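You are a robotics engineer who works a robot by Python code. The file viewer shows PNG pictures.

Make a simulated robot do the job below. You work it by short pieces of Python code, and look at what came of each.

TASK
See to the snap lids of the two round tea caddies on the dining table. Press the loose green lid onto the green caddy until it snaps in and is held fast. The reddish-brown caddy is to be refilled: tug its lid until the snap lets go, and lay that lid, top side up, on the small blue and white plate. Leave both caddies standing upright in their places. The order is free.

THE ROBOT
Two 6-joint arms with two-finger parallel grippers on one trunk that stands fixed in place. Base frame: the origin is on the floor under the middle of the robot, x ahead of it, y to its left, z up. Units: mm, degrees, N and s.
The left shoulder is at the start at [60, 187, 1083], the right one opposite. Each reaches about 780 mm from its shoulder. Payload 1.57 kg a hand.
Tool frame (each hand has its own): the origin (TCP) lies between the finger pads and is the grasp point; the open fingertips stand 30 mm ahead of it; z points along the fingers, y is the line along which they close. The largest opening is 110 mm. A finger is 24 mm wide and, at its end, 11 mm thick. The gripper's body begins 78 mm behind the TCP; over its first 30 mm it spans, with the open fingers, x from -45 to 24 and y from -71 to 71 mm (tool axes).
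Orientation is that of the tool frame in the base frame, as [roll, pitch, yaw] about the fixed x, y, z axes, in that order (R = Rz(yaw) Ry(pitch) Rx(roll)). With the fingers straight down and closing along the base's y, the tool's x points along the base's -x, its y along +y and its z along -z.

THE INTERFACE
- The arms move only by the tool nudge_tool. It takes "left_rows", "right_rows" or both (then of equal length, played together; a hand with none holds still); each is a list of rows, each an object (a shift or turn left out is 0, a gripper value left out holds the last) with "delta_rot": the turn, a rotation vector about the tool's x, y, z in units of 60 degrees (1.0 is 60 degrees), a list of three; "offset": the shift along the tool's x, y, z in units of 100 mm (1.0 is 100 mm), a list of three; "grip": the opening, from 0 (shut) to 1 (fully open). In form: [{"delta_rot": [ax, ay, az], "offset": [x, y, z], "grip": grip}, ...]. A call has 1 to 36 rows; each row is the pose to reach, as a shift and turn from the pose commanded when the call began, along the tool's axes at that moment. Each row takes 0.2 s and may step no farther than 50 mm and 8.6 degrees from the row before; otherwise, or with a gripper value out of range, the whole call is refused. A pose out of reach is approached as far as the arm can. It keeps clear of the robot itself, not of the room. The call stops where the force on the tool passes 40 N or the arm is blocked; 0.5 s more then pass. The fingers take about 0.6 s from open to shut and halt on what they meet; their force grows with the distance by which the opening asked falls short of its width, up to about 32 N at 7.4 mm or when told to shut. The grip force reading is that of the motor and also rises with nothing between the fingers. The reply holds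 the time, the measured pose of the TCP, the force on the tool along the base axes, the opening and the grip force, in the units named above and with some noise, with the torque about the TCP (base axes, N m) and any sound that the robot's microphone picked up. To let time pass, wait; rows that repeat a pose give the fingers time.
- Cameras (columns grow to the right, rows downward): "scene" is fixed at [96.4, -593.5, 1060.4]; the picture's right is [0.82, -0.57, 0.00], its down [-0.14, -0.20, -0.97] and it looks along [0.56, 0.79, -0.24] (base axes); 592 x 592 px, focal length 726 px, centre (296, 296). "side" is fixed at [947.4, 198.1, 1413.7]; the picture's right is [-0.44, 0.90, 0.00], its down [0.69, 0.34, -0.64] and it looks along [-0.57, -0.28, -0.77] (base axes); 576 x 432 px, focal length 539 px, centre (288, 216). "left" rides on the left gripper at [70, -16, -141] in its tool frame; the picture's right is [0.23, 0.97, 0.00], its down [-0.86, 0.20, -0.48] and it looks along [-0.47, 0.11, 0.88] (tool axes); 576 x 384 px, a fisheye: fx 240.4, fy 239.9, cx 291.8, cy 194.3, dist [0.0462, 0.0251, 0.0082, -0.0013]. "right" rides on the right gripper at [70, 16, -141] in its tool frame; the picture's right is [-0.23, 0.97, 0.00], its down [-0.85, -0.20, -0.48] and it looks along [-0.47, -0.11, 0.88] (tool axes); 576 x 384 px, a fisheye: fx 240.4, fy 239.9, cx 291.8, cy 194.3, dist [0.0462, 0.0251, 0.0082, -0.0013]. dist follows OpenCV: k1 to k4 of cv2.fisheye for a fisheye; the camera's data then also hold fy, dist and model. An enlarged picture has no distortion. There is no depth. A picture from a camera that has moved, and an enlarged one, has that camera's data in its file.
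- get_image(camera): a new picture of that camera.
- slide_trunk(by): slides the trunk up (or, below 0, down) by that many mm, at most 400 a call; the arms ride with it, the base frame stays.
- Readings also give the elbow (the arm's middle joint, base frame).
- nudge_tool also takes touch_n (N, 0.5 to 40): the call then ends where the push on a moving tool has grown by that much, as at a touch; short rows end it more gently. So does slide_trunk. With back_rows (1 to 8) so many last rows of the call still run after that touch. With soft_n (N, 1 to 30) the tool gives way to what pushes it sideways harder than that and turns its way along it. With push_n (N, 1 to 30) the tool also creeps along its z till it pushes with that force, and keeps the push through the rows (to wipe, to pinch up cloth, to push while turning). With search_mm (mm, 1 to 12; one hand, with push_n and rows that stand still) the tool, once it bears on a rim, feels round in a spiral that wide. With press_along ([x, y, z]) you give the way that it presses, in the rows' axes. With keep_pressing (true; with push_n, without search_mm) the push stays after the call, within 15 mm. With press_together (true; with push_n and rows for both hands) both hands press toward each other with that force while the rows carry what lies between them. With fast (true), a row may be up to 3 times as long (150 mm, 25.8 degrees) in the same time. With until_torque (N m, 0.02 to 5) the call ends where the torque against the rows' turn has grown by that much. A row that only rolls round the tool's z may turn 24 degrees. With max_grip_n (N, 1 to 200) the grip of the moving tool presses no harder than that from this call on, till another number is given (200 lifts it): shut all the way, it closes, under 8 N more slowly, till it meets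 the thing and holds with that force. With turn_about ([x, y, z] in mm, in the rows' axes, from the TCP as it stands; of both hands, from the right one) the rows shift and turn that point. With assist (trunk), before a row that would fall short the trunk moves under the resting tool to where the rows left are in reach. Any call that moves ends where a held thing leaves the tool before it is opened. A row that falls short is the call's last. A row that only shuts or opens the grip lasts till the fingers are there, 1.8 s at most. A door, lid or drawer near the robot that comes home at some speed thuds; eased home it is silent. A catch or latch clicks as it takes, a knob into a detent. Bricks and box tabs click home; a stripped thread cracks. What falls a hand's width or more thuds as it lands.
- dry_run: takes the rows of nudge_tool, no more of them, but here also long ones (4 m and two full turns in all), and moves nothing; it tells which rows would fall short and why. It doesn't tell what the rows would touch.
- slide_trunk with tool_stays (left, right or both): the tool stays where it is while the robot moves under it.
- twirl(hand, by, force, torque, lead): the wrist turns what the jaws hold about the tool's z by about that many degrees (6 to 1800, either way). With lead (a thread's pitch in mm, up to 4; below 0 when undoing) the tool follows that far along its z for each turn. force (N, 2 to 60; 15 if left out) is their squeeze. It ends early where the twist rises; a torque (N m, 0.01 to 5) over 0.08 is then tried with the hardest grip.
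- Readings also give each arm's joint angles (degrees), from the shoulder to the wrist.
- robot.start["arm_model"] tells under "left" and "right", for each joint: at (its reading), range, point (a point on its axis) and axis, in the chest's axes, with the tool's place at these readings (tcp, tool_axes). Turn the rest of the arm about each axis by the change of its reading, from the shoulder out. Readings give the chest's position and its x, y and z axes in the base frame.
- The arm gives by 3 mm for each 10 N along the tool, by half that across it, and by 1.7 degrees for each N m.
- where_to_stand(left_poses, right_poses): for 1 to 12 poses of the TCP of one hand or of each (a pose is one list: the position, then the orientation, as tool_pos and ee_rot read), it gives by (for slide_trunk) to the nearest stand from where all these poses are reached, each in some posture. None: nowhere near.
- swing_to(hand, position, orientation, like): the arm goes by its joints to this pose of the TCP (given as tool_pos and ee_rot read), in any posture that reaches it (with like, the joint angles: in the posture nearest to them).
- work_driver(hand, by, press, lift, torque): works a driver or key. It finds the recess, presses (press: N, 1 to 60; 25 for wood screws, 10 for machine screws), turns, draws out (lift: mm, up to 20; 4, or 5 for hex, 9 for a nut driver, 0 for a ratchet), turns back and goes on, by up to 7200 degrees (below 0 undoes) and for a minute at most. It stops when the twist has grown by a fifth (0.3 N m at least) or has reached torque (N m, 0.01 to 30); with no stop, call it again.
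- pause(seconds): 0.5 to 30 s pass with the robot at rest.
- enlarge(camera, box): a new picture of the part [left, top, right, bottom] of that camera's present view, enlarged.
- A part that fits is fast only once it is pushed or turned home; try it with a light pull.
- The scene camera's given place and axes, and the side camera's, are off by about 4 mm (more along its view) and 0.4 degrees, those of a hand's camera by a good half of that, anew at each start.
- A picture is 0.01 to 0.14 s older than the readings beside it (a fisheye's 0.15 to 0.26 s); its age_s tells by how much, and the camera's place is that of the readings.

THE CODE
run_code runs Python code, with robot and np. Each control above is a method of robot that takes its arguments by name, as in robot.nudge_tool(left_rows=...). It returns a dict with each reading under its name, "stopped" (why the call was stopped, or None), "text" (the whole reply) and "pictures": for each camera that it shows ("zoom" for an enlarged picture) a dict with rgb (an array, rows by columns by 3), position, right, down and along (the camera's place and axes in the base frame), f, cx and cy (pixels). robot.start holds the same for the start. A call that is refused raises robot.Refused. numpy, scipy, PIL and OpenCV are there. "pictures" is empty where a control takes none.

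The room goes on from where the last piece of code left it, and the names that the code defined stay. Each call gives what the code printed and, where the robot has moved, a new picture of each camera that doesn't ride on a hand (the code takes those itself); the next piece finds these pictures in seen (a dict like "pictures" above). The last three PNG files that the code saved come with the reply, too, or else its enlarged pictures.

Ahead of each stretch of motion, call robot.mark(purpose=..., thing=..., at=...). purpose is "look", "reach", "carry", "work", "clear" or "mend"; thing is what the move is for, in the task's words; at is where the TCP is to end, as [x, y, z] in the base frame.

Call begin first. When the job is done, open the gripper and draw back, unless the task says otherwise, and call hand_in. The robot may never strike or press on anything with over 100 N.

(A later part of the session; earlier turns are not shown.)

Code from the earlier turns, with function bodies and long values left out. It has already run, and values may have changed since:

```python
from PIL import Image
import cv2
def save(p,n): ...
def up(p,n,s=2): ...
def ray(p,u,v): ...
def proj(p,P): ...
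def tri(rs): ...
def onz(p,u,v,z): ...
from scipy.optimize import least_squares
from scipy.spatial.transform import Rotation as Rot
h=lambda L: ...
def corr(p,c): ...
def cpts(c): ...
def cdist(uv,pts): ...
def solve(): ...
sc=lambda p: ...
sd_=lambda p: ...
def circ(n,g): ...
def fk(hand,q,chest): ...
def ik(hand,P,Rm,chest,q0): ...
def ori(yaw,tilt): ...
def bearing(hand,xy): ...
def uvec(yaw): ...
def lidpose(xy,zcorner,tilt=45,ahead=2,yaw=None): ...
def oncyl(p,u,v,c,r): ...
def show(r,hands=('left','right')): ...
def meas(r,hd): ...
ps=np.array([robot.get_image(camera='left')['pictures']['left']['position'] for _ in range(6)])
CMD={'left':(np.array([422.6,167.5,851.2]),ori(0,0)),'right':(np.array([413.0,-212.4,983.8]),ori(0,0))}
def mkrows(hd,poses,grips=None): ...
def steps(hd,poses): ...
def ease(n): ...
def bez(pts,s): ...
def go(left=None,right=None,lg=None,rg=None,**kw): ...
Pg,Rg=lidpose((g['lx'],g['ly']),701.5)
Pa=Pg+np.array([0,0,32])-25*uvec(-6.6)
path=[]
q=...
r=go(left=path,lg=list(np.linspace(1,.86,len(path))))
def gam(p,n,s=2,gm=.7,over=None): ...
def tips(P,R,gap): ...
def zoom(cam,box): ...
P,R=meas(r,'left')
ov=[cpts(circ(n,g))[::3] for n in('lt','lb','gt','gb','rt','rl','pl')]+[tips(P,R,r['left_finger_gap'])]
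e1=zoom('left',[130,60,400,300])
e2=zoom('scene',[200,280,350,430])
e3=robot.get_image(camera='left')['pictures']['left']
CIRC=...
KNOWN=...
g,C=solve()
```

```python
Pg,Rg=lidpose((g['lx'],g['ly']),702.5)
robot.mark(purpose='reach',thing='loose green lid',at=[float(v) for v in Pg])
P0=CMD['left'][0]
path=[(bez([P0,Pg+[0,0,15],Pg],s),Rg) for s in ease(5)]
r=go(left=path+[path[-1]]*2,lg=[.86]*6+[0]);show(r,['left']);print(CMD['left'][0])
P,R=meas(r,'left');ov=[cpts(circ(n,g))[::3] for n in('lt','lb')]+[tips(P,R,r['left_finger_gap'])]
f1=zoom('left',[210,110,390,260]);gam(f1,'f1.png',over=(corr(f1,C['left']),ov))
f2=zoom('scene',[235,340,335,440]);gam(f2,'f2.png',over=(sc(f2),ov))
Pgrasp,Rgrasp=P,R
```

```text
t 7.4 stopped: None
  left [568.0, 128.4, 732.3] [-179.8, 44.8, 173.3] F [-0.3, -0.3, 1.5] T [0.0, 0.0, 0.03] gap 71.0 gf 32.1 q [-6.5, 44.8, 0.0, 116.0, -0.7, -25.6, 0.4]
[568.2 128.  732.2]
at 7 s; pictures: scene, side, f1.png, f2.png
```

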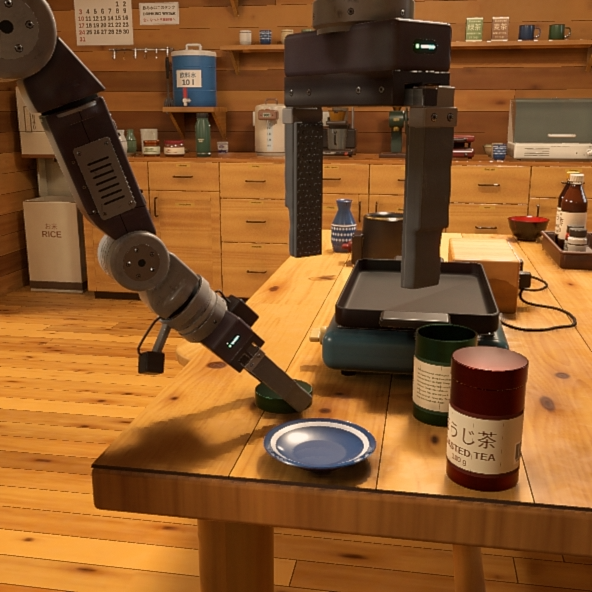

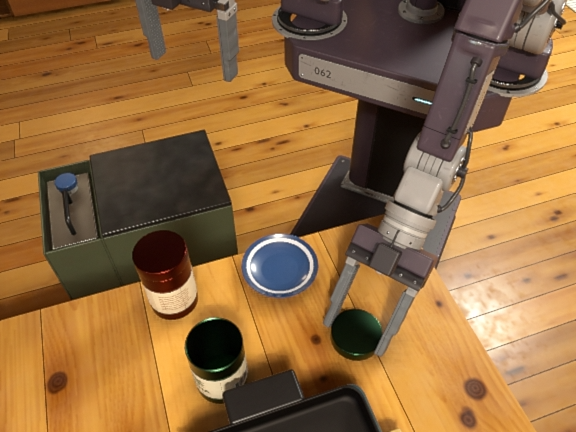

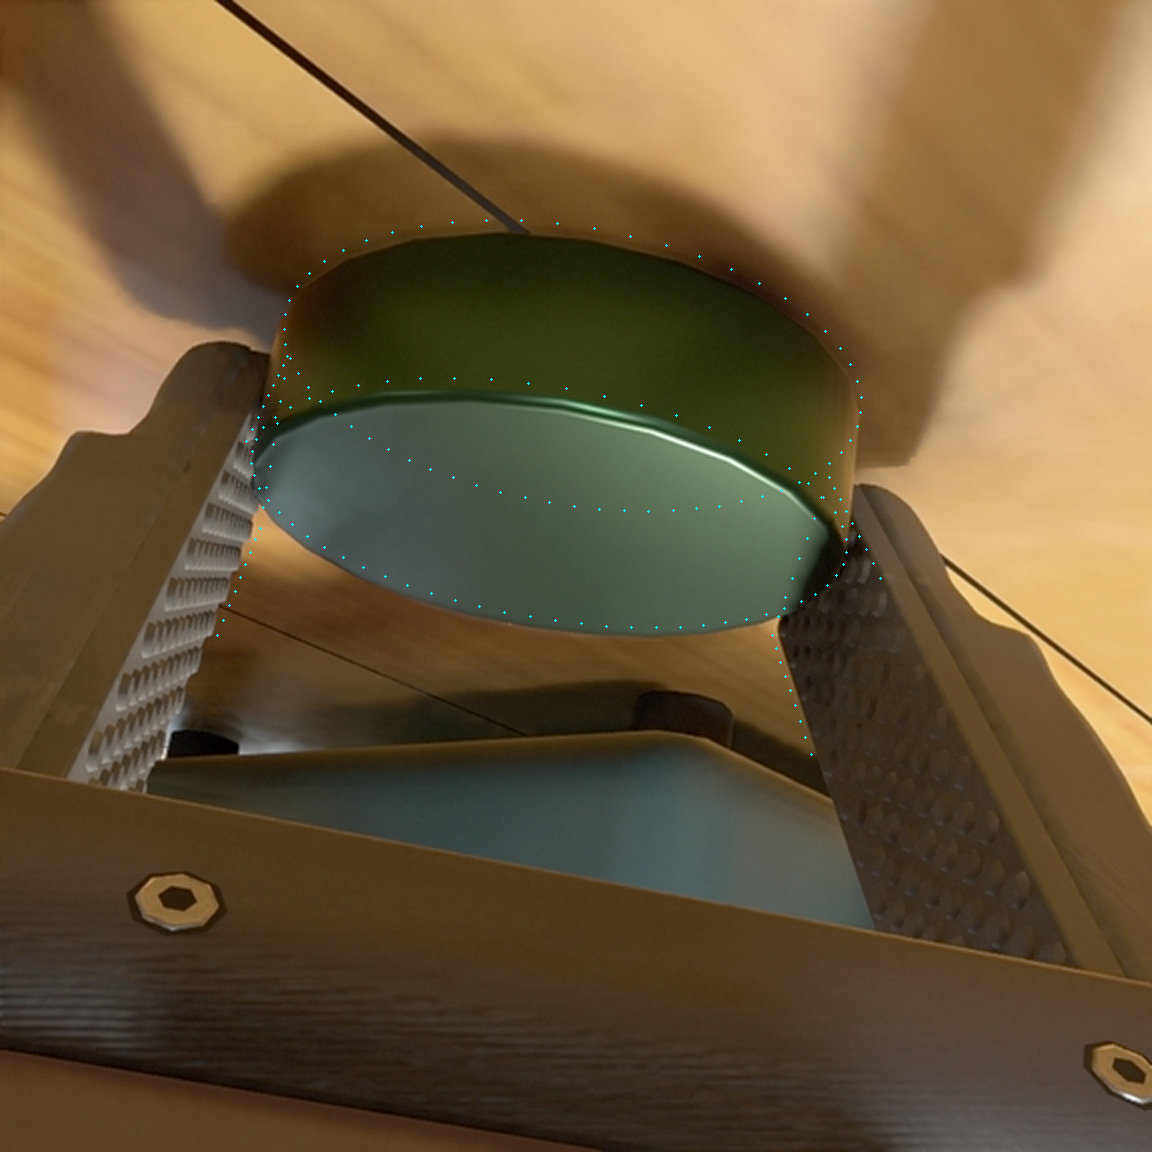

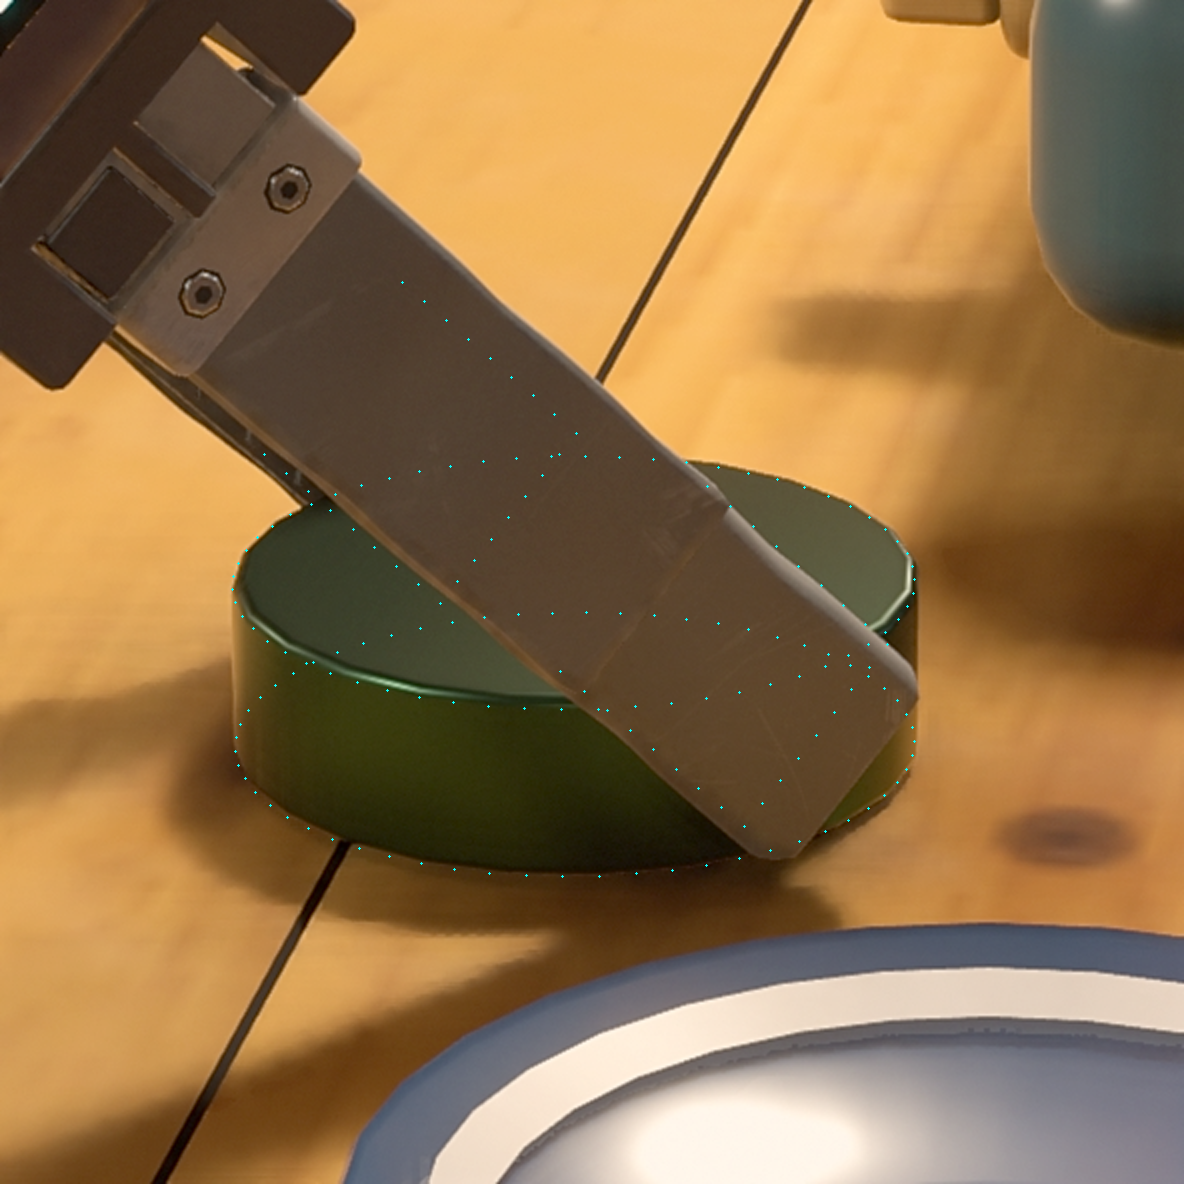

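```python
A=np.array([g['lx'],g['ly'],702.5]);B=np.array([g['gx'],g['gy'],702.5+g['gz']-g['zt']+12])
cs=[bez([A,A+[0,0,125],B+[-25,25,45],B],s) for s in ease(13)]
path=[lidpose(c[:2],c[2]) for c in cs]
print([(round(np.hypot(*(c[:2]-B[:2]))),round(c[2]-B[2]+12)) for c in cs],steps('left',path))
robot.mark(purpose='carry',thing='loose green lid',at=[float(v) for v in path[-1][0]-[0,0,12]])
r=go(left=path);show(r,['left']);print(CMD['left'][0])
P,R=meas(r,'left')
def held(L): return (R@Rgrasp.T@(L-Pgrasp).T).T+P
ov=[held(cpts(circ(n,g))[::3]) for n in('lt','lb')]+[cpts(circ('gt',g))[::3]]
h1=zoom('left',[210,90,390,240]);gam(h1,'h1.png',over=(corr(h1,C['left']),ov))
h2=zoom('scene',[397,270,497,370]);gam(h2,'h2.png',over=(sc(h2),ov))
h3=zoom('side',[155,300,271,387]);gam(h3,'h3.png',over=(sd_(h3),ov))
```

```text
[(197, -91), (193, -71), (185, -49), (171, -26), (151, -6), (126, 11), (98, 23), (71, 29), (47, 30), (27, 28), (13, 23), (5, 17), (0, 12)] (np.float64(29.891793953261423), np.float64(1.4926271064014895))
t 10.5 stopped: None
  left [705.3, -12.1, 849.8] [-179.6, 45.2, 162.9] F [0.0, 0.0, 0.6] T [0.03, 0.01, -0.03] gap 71.0 gf 31.9 q [-17.0, 56.1, 0.0, 55.9, 1.0, 22.7, -0.9]
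[705.7 -12.4 849. ]
at 11 s; pictures: scene, side, h1.png, h2.png, h3.png
```

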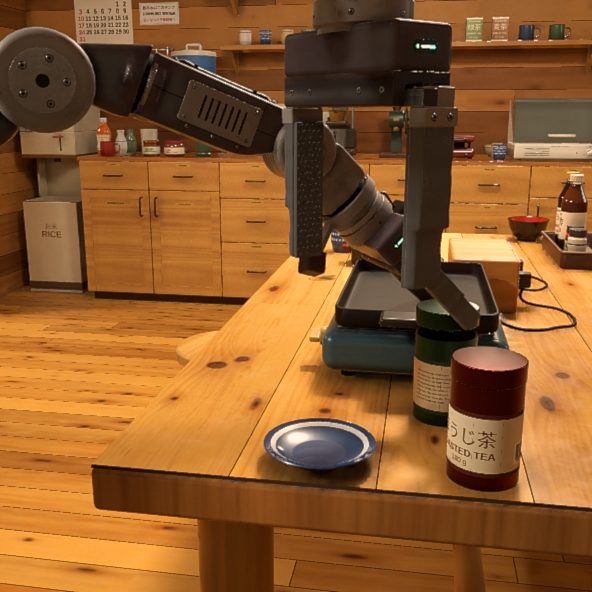

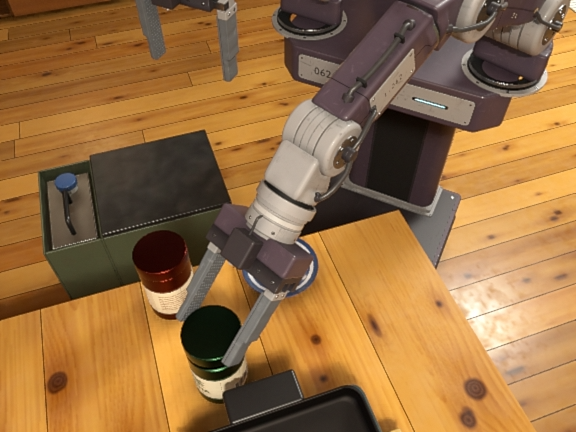

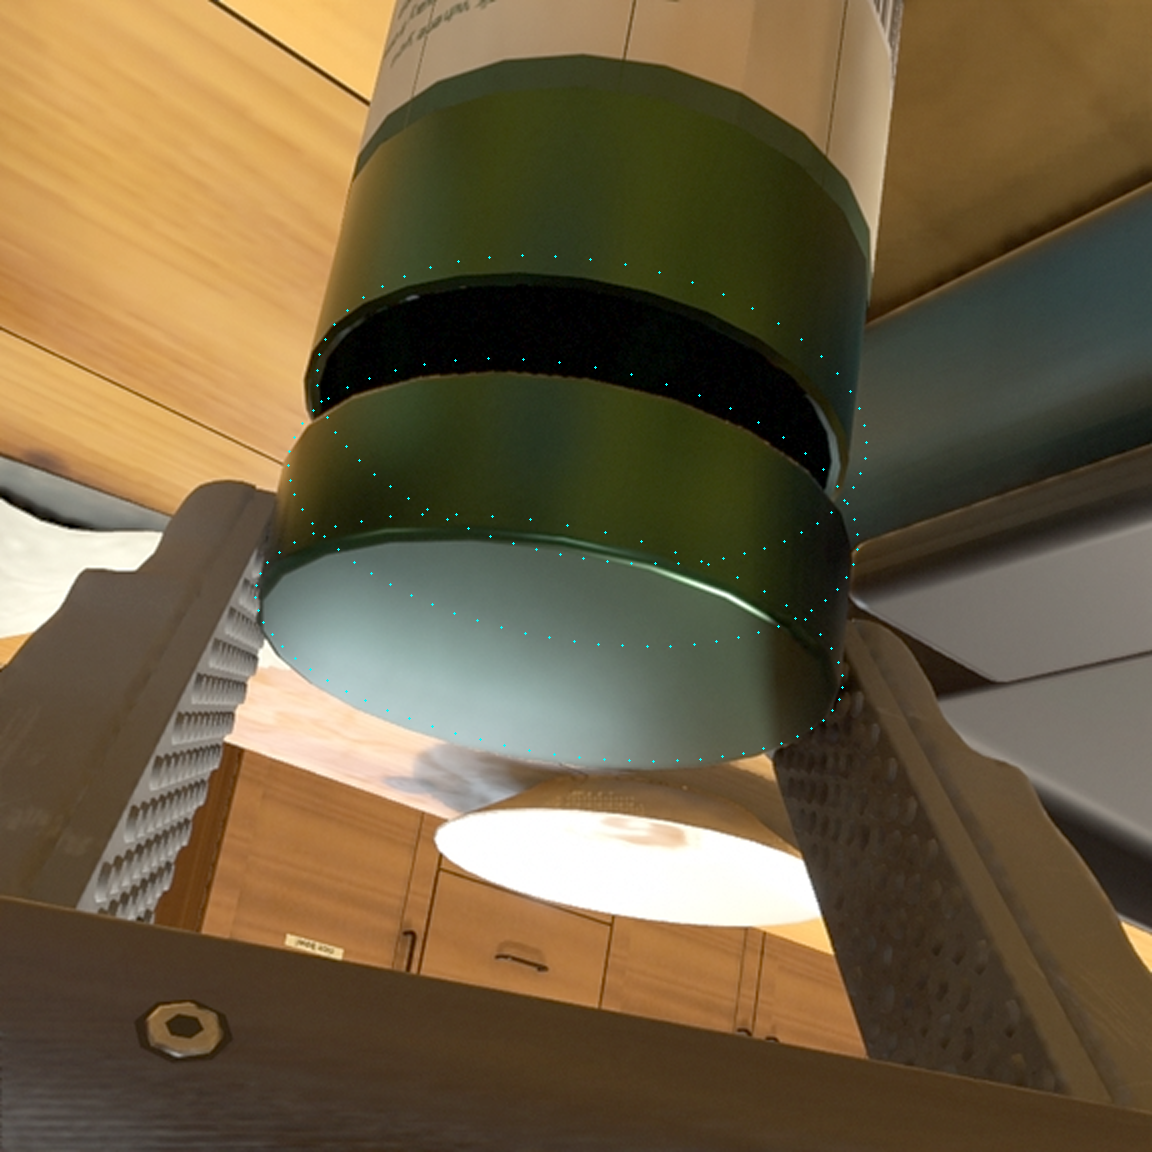

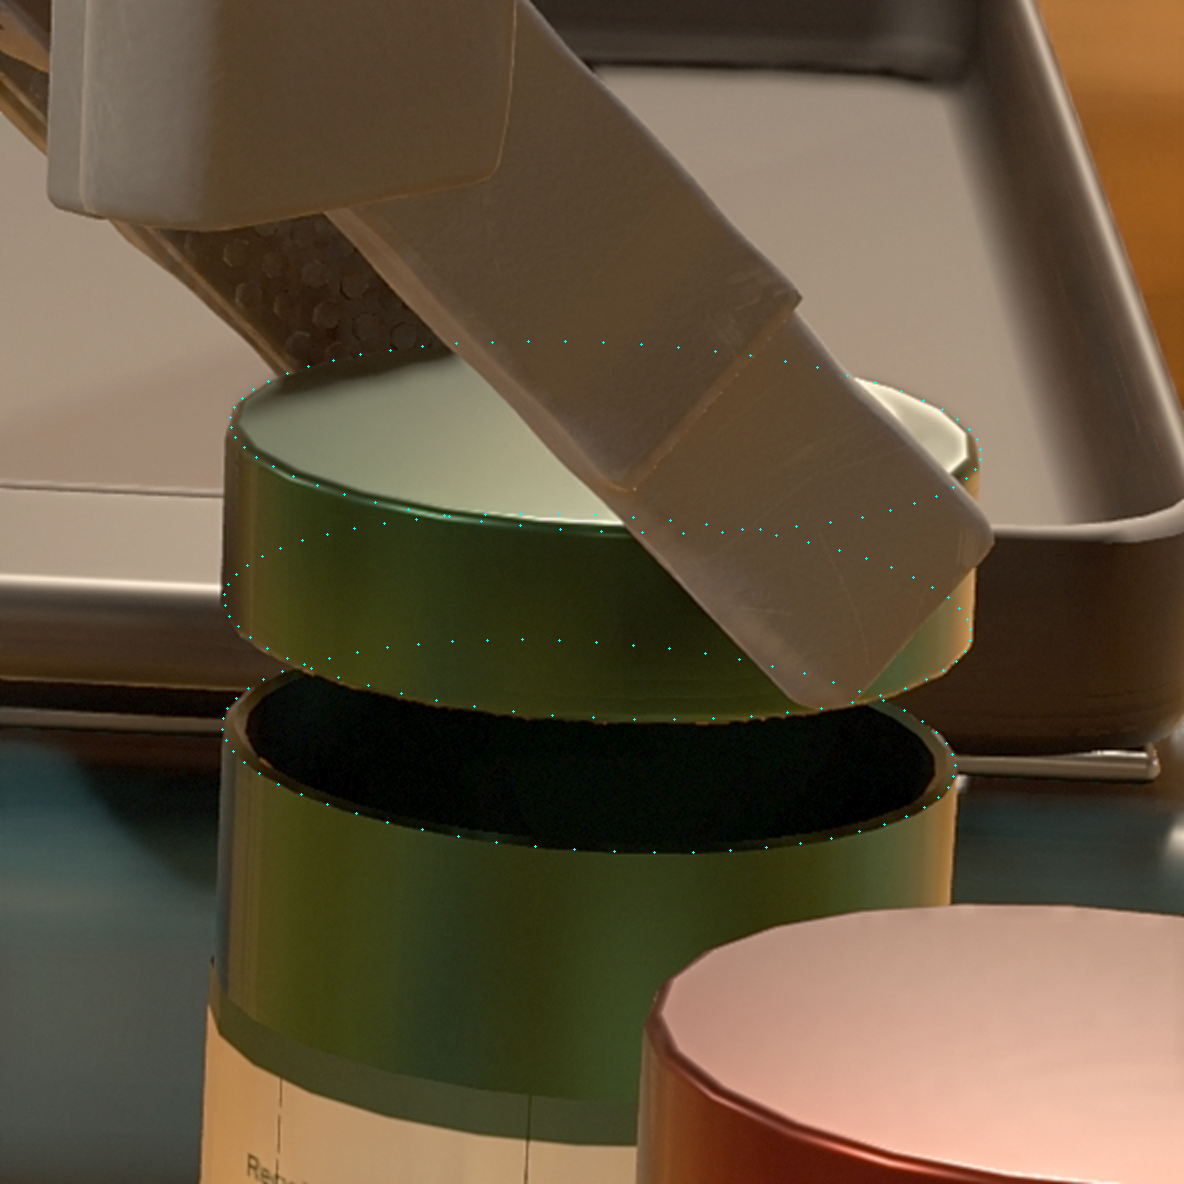

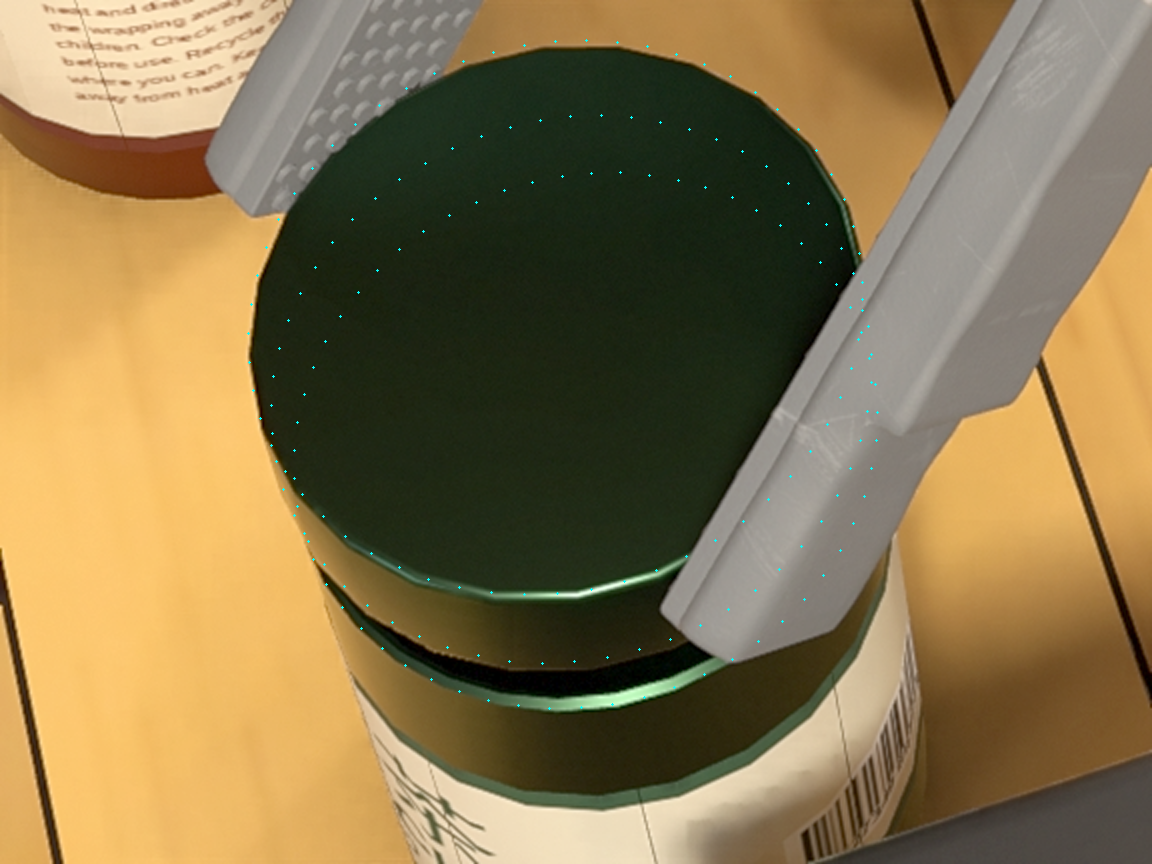

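```python
OBS=[(corr(h1,C['left']),{'rim':h([(305,380),(335,325),(400,288),(480,274),(560,274),(660,290),(760,335),(830,400),(848,460)]),
 'b':h([(292,445),(330,408),(400,382),(490,372),(590,380),(690,402),(770,442),(830,498),(850,540)]),
 't':h([(261,605),(290,560),(350,537),(440,528),(540,535),(640,555),(730,587),(800,632),(841,685),(815,730),(740,760),(640,768),(520,757),(400,725),(310,678)])}),
(sc(h2),{'rim':h([(223,728),(262,682),(275,781),(390,823),(530,847),(690,853),(830,839),(925,807),(957,768),(920,718)]),
 'b':h([(222,605),(245,640),(330,680),(440,707),(580,722),(720,723),(900,692),(960,657),(973,630)]),
 't':h([(226,432),(245,398),(290,373),(260,468),(350,501),(480,525),(600,534),(880,382),(940,407),(979,445)])}),
(sd_(h3),{'t':h([(580,46),(470,65),(370,120),(285,215),(250,350),(275,455),(345,542),(420,585),(500,601),(580,600),(670,575),(858,255),(815,152),(755,95),(690,63)]),
 'b':h([(330,575),(400,635),(480,665),(560,671),(640,660)]),
 'rim':h([(335,600),(400,663),(480,699),(560,712),(640,703),(710,676)])})]
def res(x):
    Rl=Rot.from_rotvec(np.radians([x[3],x[4],0])).as_matrix();c=np.array([g['gx'],g['gy'],g['gz']]);out=[]
    M={'rim':cpts((*c,x[7])),'b':cpts((0,0,0,x[5]))@Rl.T+c+x[:3],'t':cpts((0,0,x[6],x[5]))@Rl.T+c+x[:3]}
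    for i,(q,o) in enumerate(OBS):
        d=x[8+3*i:11+3*i];dist=(c-q['position'])@q['along']
        for k,pts in o.items(): out+=list(cdist(proj(q,M[k]+d),pts)*dist/q['f']/.25)
        out+=list(d/(2 if i==0 else .4))
    return np.array(out)
o=least_squares(res,np.r_[0,0,13,0,0,36.4,18.6,35.8,np.zeros(9)])
np.set_printoptions(precision=2,suppress=True)
print(o.x,np.sqrt((o.fun**2).mean()));print(np.sqrt(np.diag(np.linalg.inv(o.jac.T@o.jac))))
print(np.degrees(Rot.from_matrix(R@CMD['left'][1].T).as_rotvec()),np.degrees(Rot.from_matrix(Rgrasp@Rg.T).as_rotvec()))
```

```text
[ 0.51  0.58 12.89 -0.63 -0.57 36.44 18.81 36.02  2.25 -1.65  0.55  0.1
 -0.1  -0.06  0.12 -0.22  0.09] 0.8409171177635514
[0.12 0.12 0.13 0.14 0.11 0.05 0.1  0.09 0.32 0.12 0.22 0.29 0.27 0.14
 0.17 0.17 0.35]
[-0.33 -0.11 -0.14] [-0.12  0.22 -0.11]
at 11 s; pictures: none, as the robot has not moved
```

```python
P0,R0c=CMD['left'];cl=np.array([g['gx'],g['gy'],g['gz']])+o.x[:3]
dR=Rot.from_rotvec(np.radians([.45,.45,0])).as_matrix()
P1=cl+dR@(P0-cl)-[.5,.55,0];R1=dR@R0c
robot.mark(purpose='carry',thing='loose green lid',at=[float(v) for v in P1-[0,0,13]])
path=[(P1-[0,0,d],R1) for d in (4,7.5,10,11.5,12.5,13.3,14,14.6)]
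r=go(left=path,touch_n=5);print(r['text']);print(P1)
def lookg(tag=''):
    a=zoom('left',[210,90,390,240]);gam(a,'h1.png')
    b=zoom('scene',[397,270,497,370]);gam(b,'h2.png',over=(sc(b),[cpts(circ('gt',g))[::3],cpts((g['gx'],g['gy'],g['rzt'],36.4))[::3]]))
    return a,b
k1=lookg()
```

```text
t: 12.5
left_tool_pos: [705.0, -12.0, 838.6]
left_ee_rot: [179.5, 44.8, 162.4]
left_wrist_force: [0.3, 0.8, 1.6]
left_wrist_torque: [-0.06, -0.01, -0.02]
left_finger_gap: 71.0
left_grip_force: 32.1
left_joint angles: [-17.3, 57.1, 0.0, 55.9, -0.9, 22.1, 0.6]
left_elbow: [304.6, 110.1, 1082.4]
right_tool_pos: [412.9, -212.5, 982.9]
right_ee_rot: [-179.9, 0.0, 180.0]
right_wrist_force: [0.4, -0.2, 0.2]
right_wrist_torque: [0.02, 0.01, -0.02]
right_finger_gap: 110.1
right_grip_force: 0.1
right_joint angles: [4.0, 13.4, 0.0, 83.3, 0.0, 83.3, -4.0]
right_elbow: [158.4, -194.9, 1222.6]
left joints allow a turn about the tool's z of: [170.0, -170.0]
trunk travel left (down, up): [-481.0, 509.0]
chest position: [1.6, -0.0, 952.7]
chest axes: [[1.0, 0.0, -0.0016], [0.0, 1.0, 0.0005], [0.0016, -0.0005, 1.0]]
stopped in row 7 (left hand): the force on the tool changed by as much as was asked; the commanded pose now lies on the row's line, as far along as the tool got
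[705.42 -13.21 849.1 ]
at 12 s; pictures: scene, side, h1.png, h2.png
```

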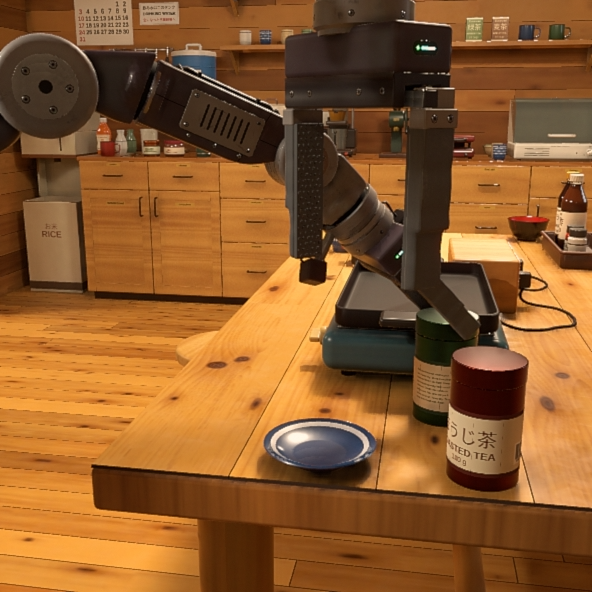

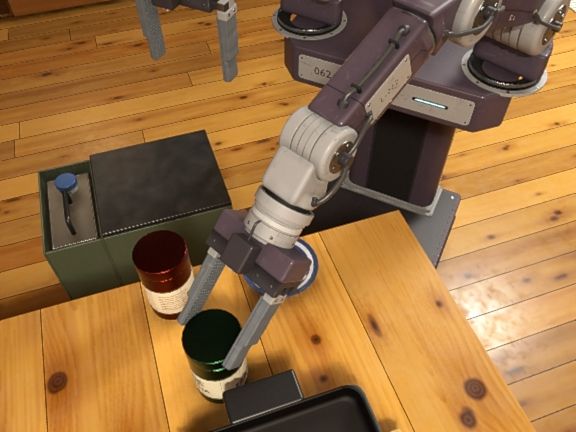

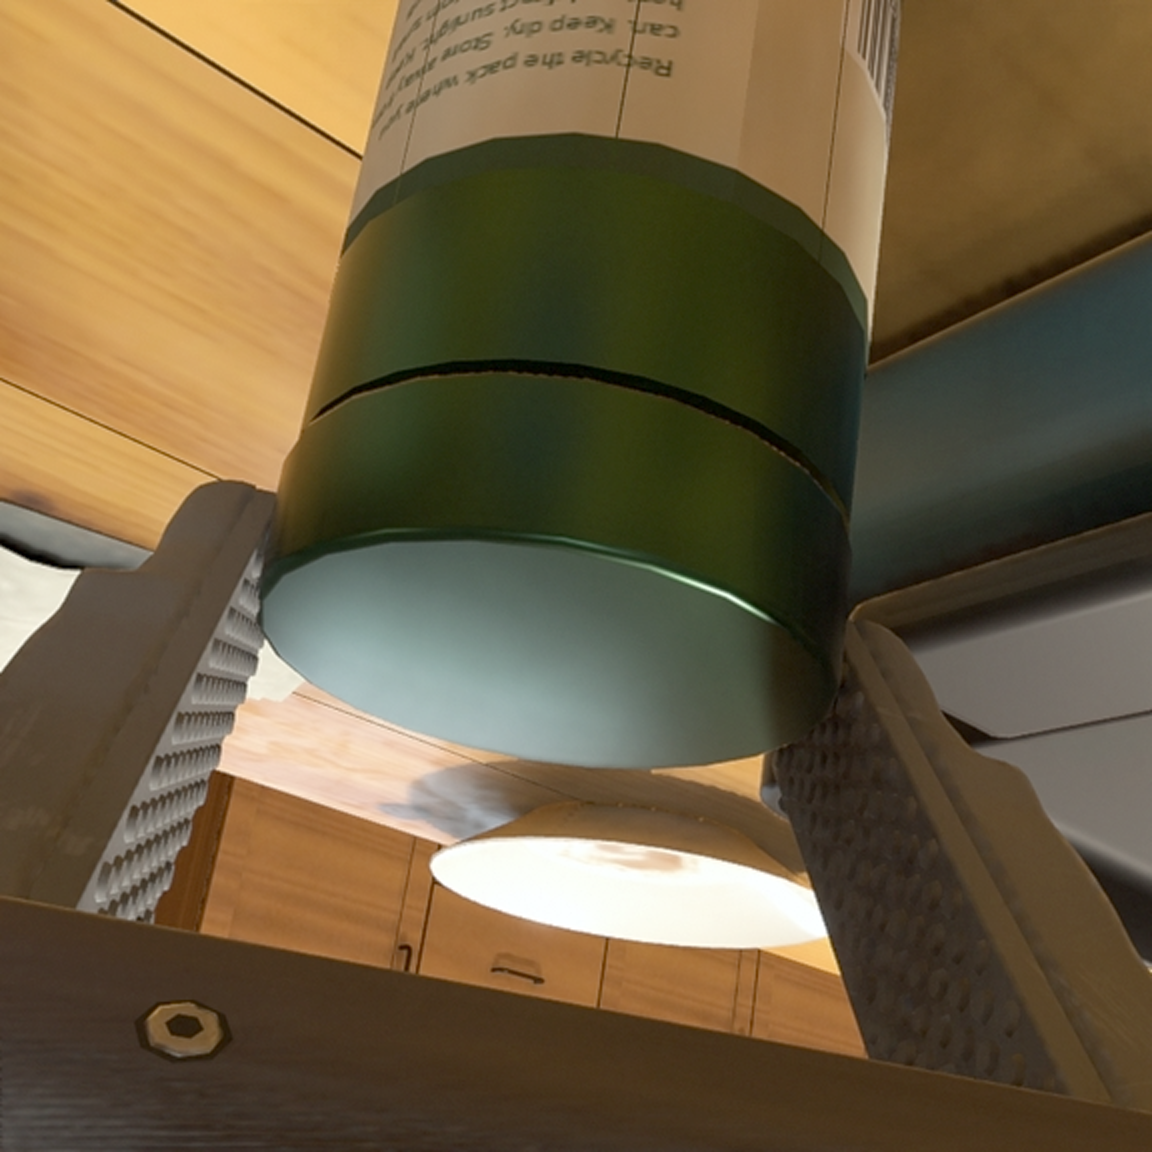

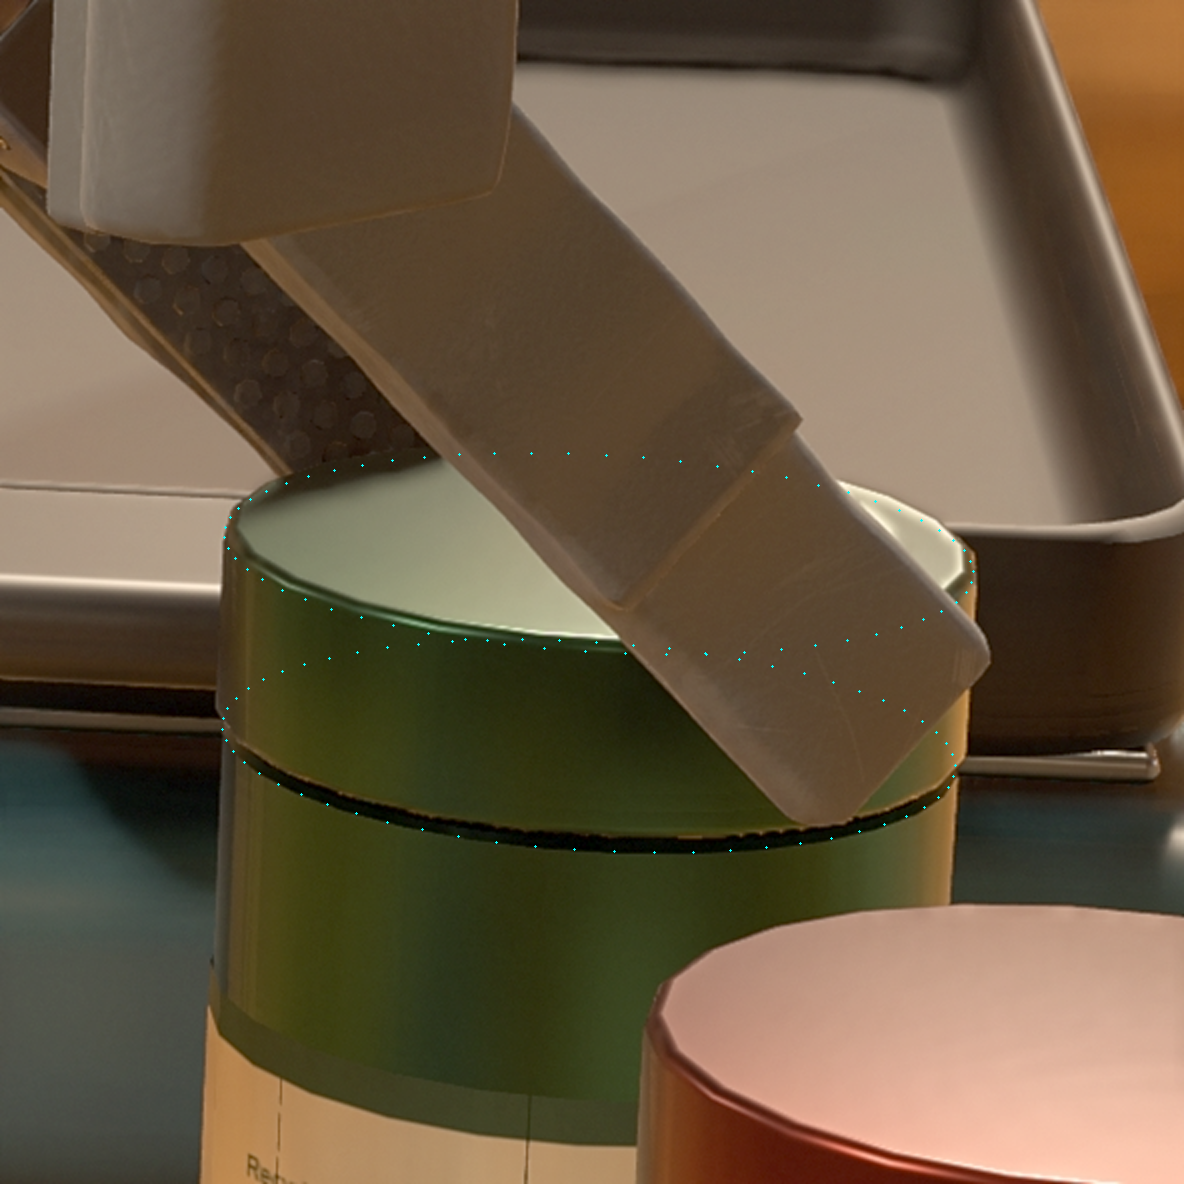

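```python
P0,R0c=CMD['left'];yawg=bearing('left',(g['gx'],g['gy']))
d=np.array([0,0,-1.])+np.tan(np.radians(10))*uvec(yawg);d/=np.linalg.norm(d)
robot.mark(purpose='work',thing='green lid onto the green caddy',at=[float(v) for v in P0-[0,0,1.5]])
r=go(left=[(P0,R0c)]*8,push_n=25,press_along=[float(v) for v in R0c.T@d]);print(r['text'])
k2=lookg()
```

```text
t: 14.2
left_tool_pos: [706.2, -12.2, 837.7]
left_ee_rot: [179.6, 45.8, 162.6]
left_wrist_force: [-5.4, 3.1, 23.3]
left_mean force: [-2.81, 2.82, 17.62]
left_wrist_torque: [0.02, -0.2, 0.08]
left_finger_gap: 71.0
left_grip_force: 32.1
left_joint angles: [-17.3, 58.3, 0.0, 55.2, -0.8, 20.8, 0.7]
left_elbow: [309.5, 110.2, 1071.8]
right_tool_pos: [409.7, -211.9, 983.5]
right_ee_rot: [-180.0, 0.2, -179.9]
right_wrist_force: [-0.8, -0.2, 0.4]
right_mean force: [0.19, -0.13, 0.06]
right_wrist_torque: [0.0, -0.01, -0.02]
right_finger_gap: 110.1
right_grip_force: 0.0
right_joint angles: [4.0, 13.6, 0.0, 83.2, 0.0, 83.2, -4.0]
right_elbow: [158.4, -194.9, 1222.6]
left joints allow a turn about the tool's z of: [170.0, -170.0]
trunk travel left (down, up): [-481.0, 509.0]
chest position: [-2.3, -0.1, 953.3]
chest axes: [[1.0, 0.0001, 0.0026], [-0.0001, 1.0, -0.0001], [-0.0026, 0.0001, 1.0]]
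heard: snap
at 14 s; pictures: scene, side, h1.png, h2.png
```

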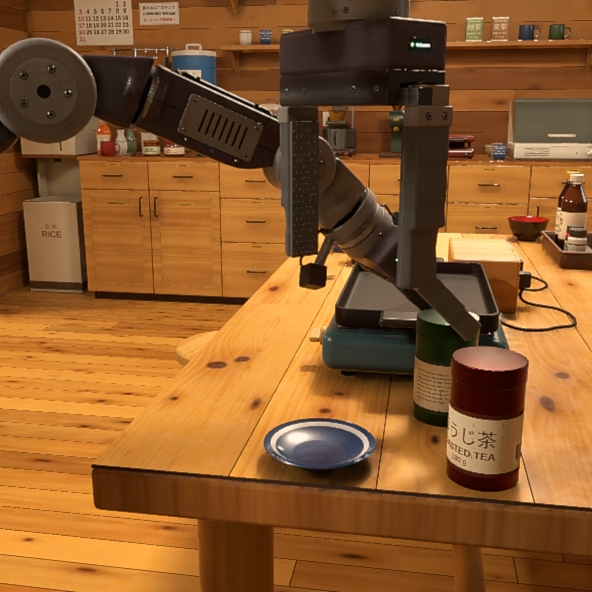

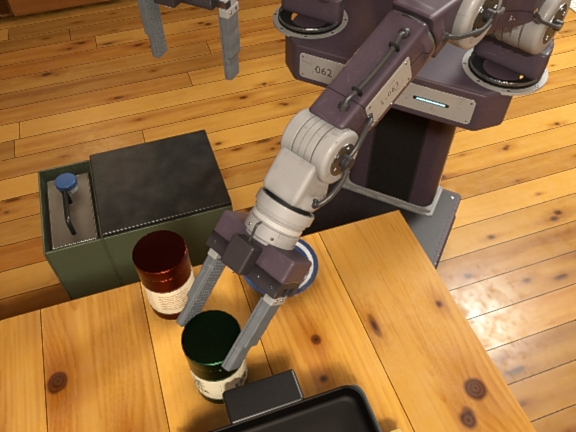

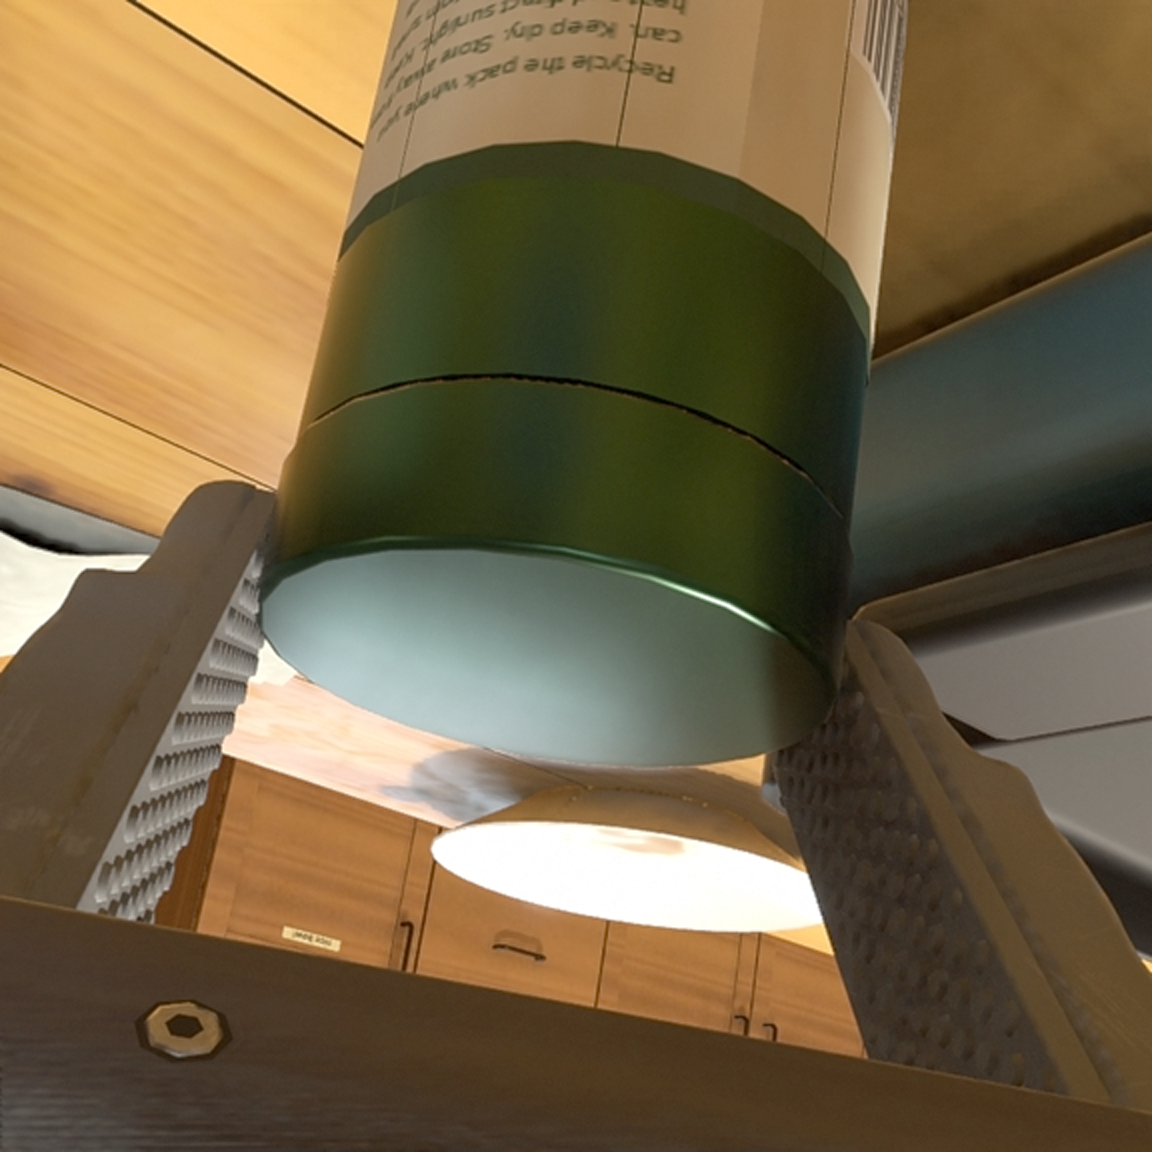

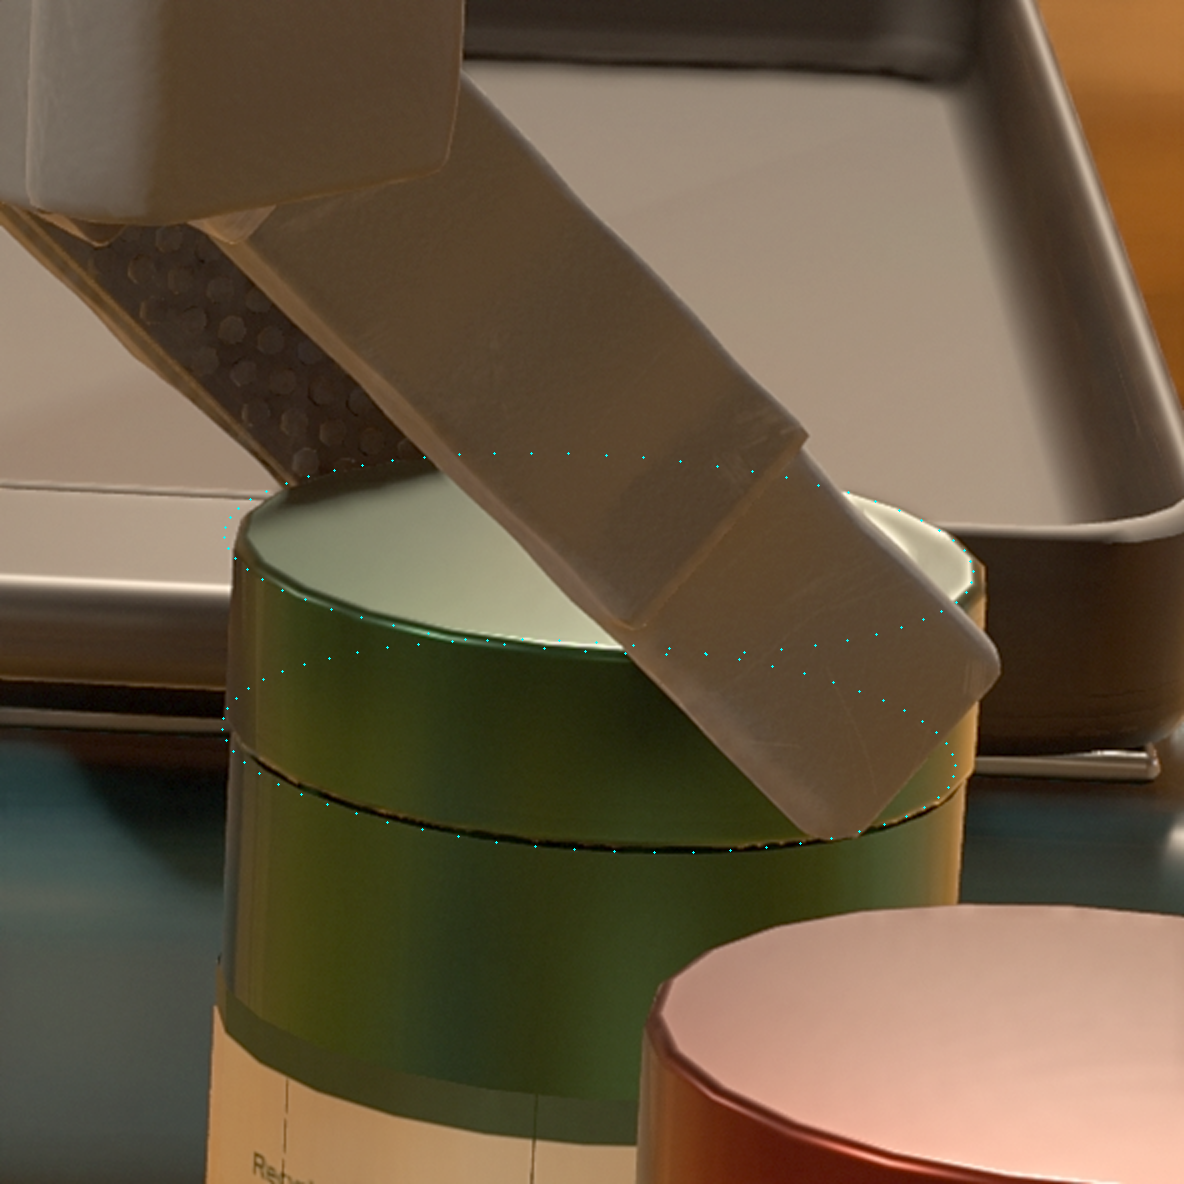

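```python
P0,R0c=CMD['left']
robot.mark(purpose='work',thing='green lid (light pull to check it)',at=[705,-12,841.5])
path=[(P0-d*s,R0c) for s in (4,8,11,12,12,12)]
r=go(left=path);print(r['text'])
k3=lookg();k4=zoom('scene',[385,300,525,440]);gam(k4,'h3.png',over=(sc(k4),[cpts(circ(n,g))[::3] for n in('gt','gb')]))
```

```text
t: 15.5
left_tool_pos: [706.3, -12.1, 837.8]
left_ee_rot: [179.6, 44.9, 162.6]
left_wrist_force: [-0.8, 0.8, 6.3]
left_mean force: [0.06, 1.37, 6.52]
left_wrist_torque: [0.08, -0.2, 0.05]
left_finger_gap: 71.4
left_grip_force: 31.6
left_joint angles: [-17.3, 57.8, 0.0, 55.1, -1.0, 22.1, 0.8]
left_elbow: [307.3, 109.9, 1076.8]
right_tool_pos: [412.7, -211.9, 983.1]
right_ee_rot: [180.0, -0.2, -179.9]
right_wrist_force: [0.2, -0.6, -0.7]
right_mean force: [0.64, 0.09, 0.27]
right_wrist_torque: [0.01, -0.01, 0.0]
right_finger_gap: 110.1
right_grip_force: 0.0
right_joint angles: [4.0, 13.6, 0.0, 83.1, 0.0, 83.3, -4.0]
right_elbow: [158.4, -194.9, 1222.6]
left joints allow a turn about the tool's z of: [170.0, -170.0]
trunk travel left (down, up): [-481.0, 509.0]
chest position: [1.7, 0.8, 952.8]
chest axes: [[1.0, 0.0, -0.0006], [0.0, 1.0, 0.0003], [0.0006, -0.0003, 1.0]]
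at 16 s; pictures: scene, side, h1.png, h2.png, h3.png
```

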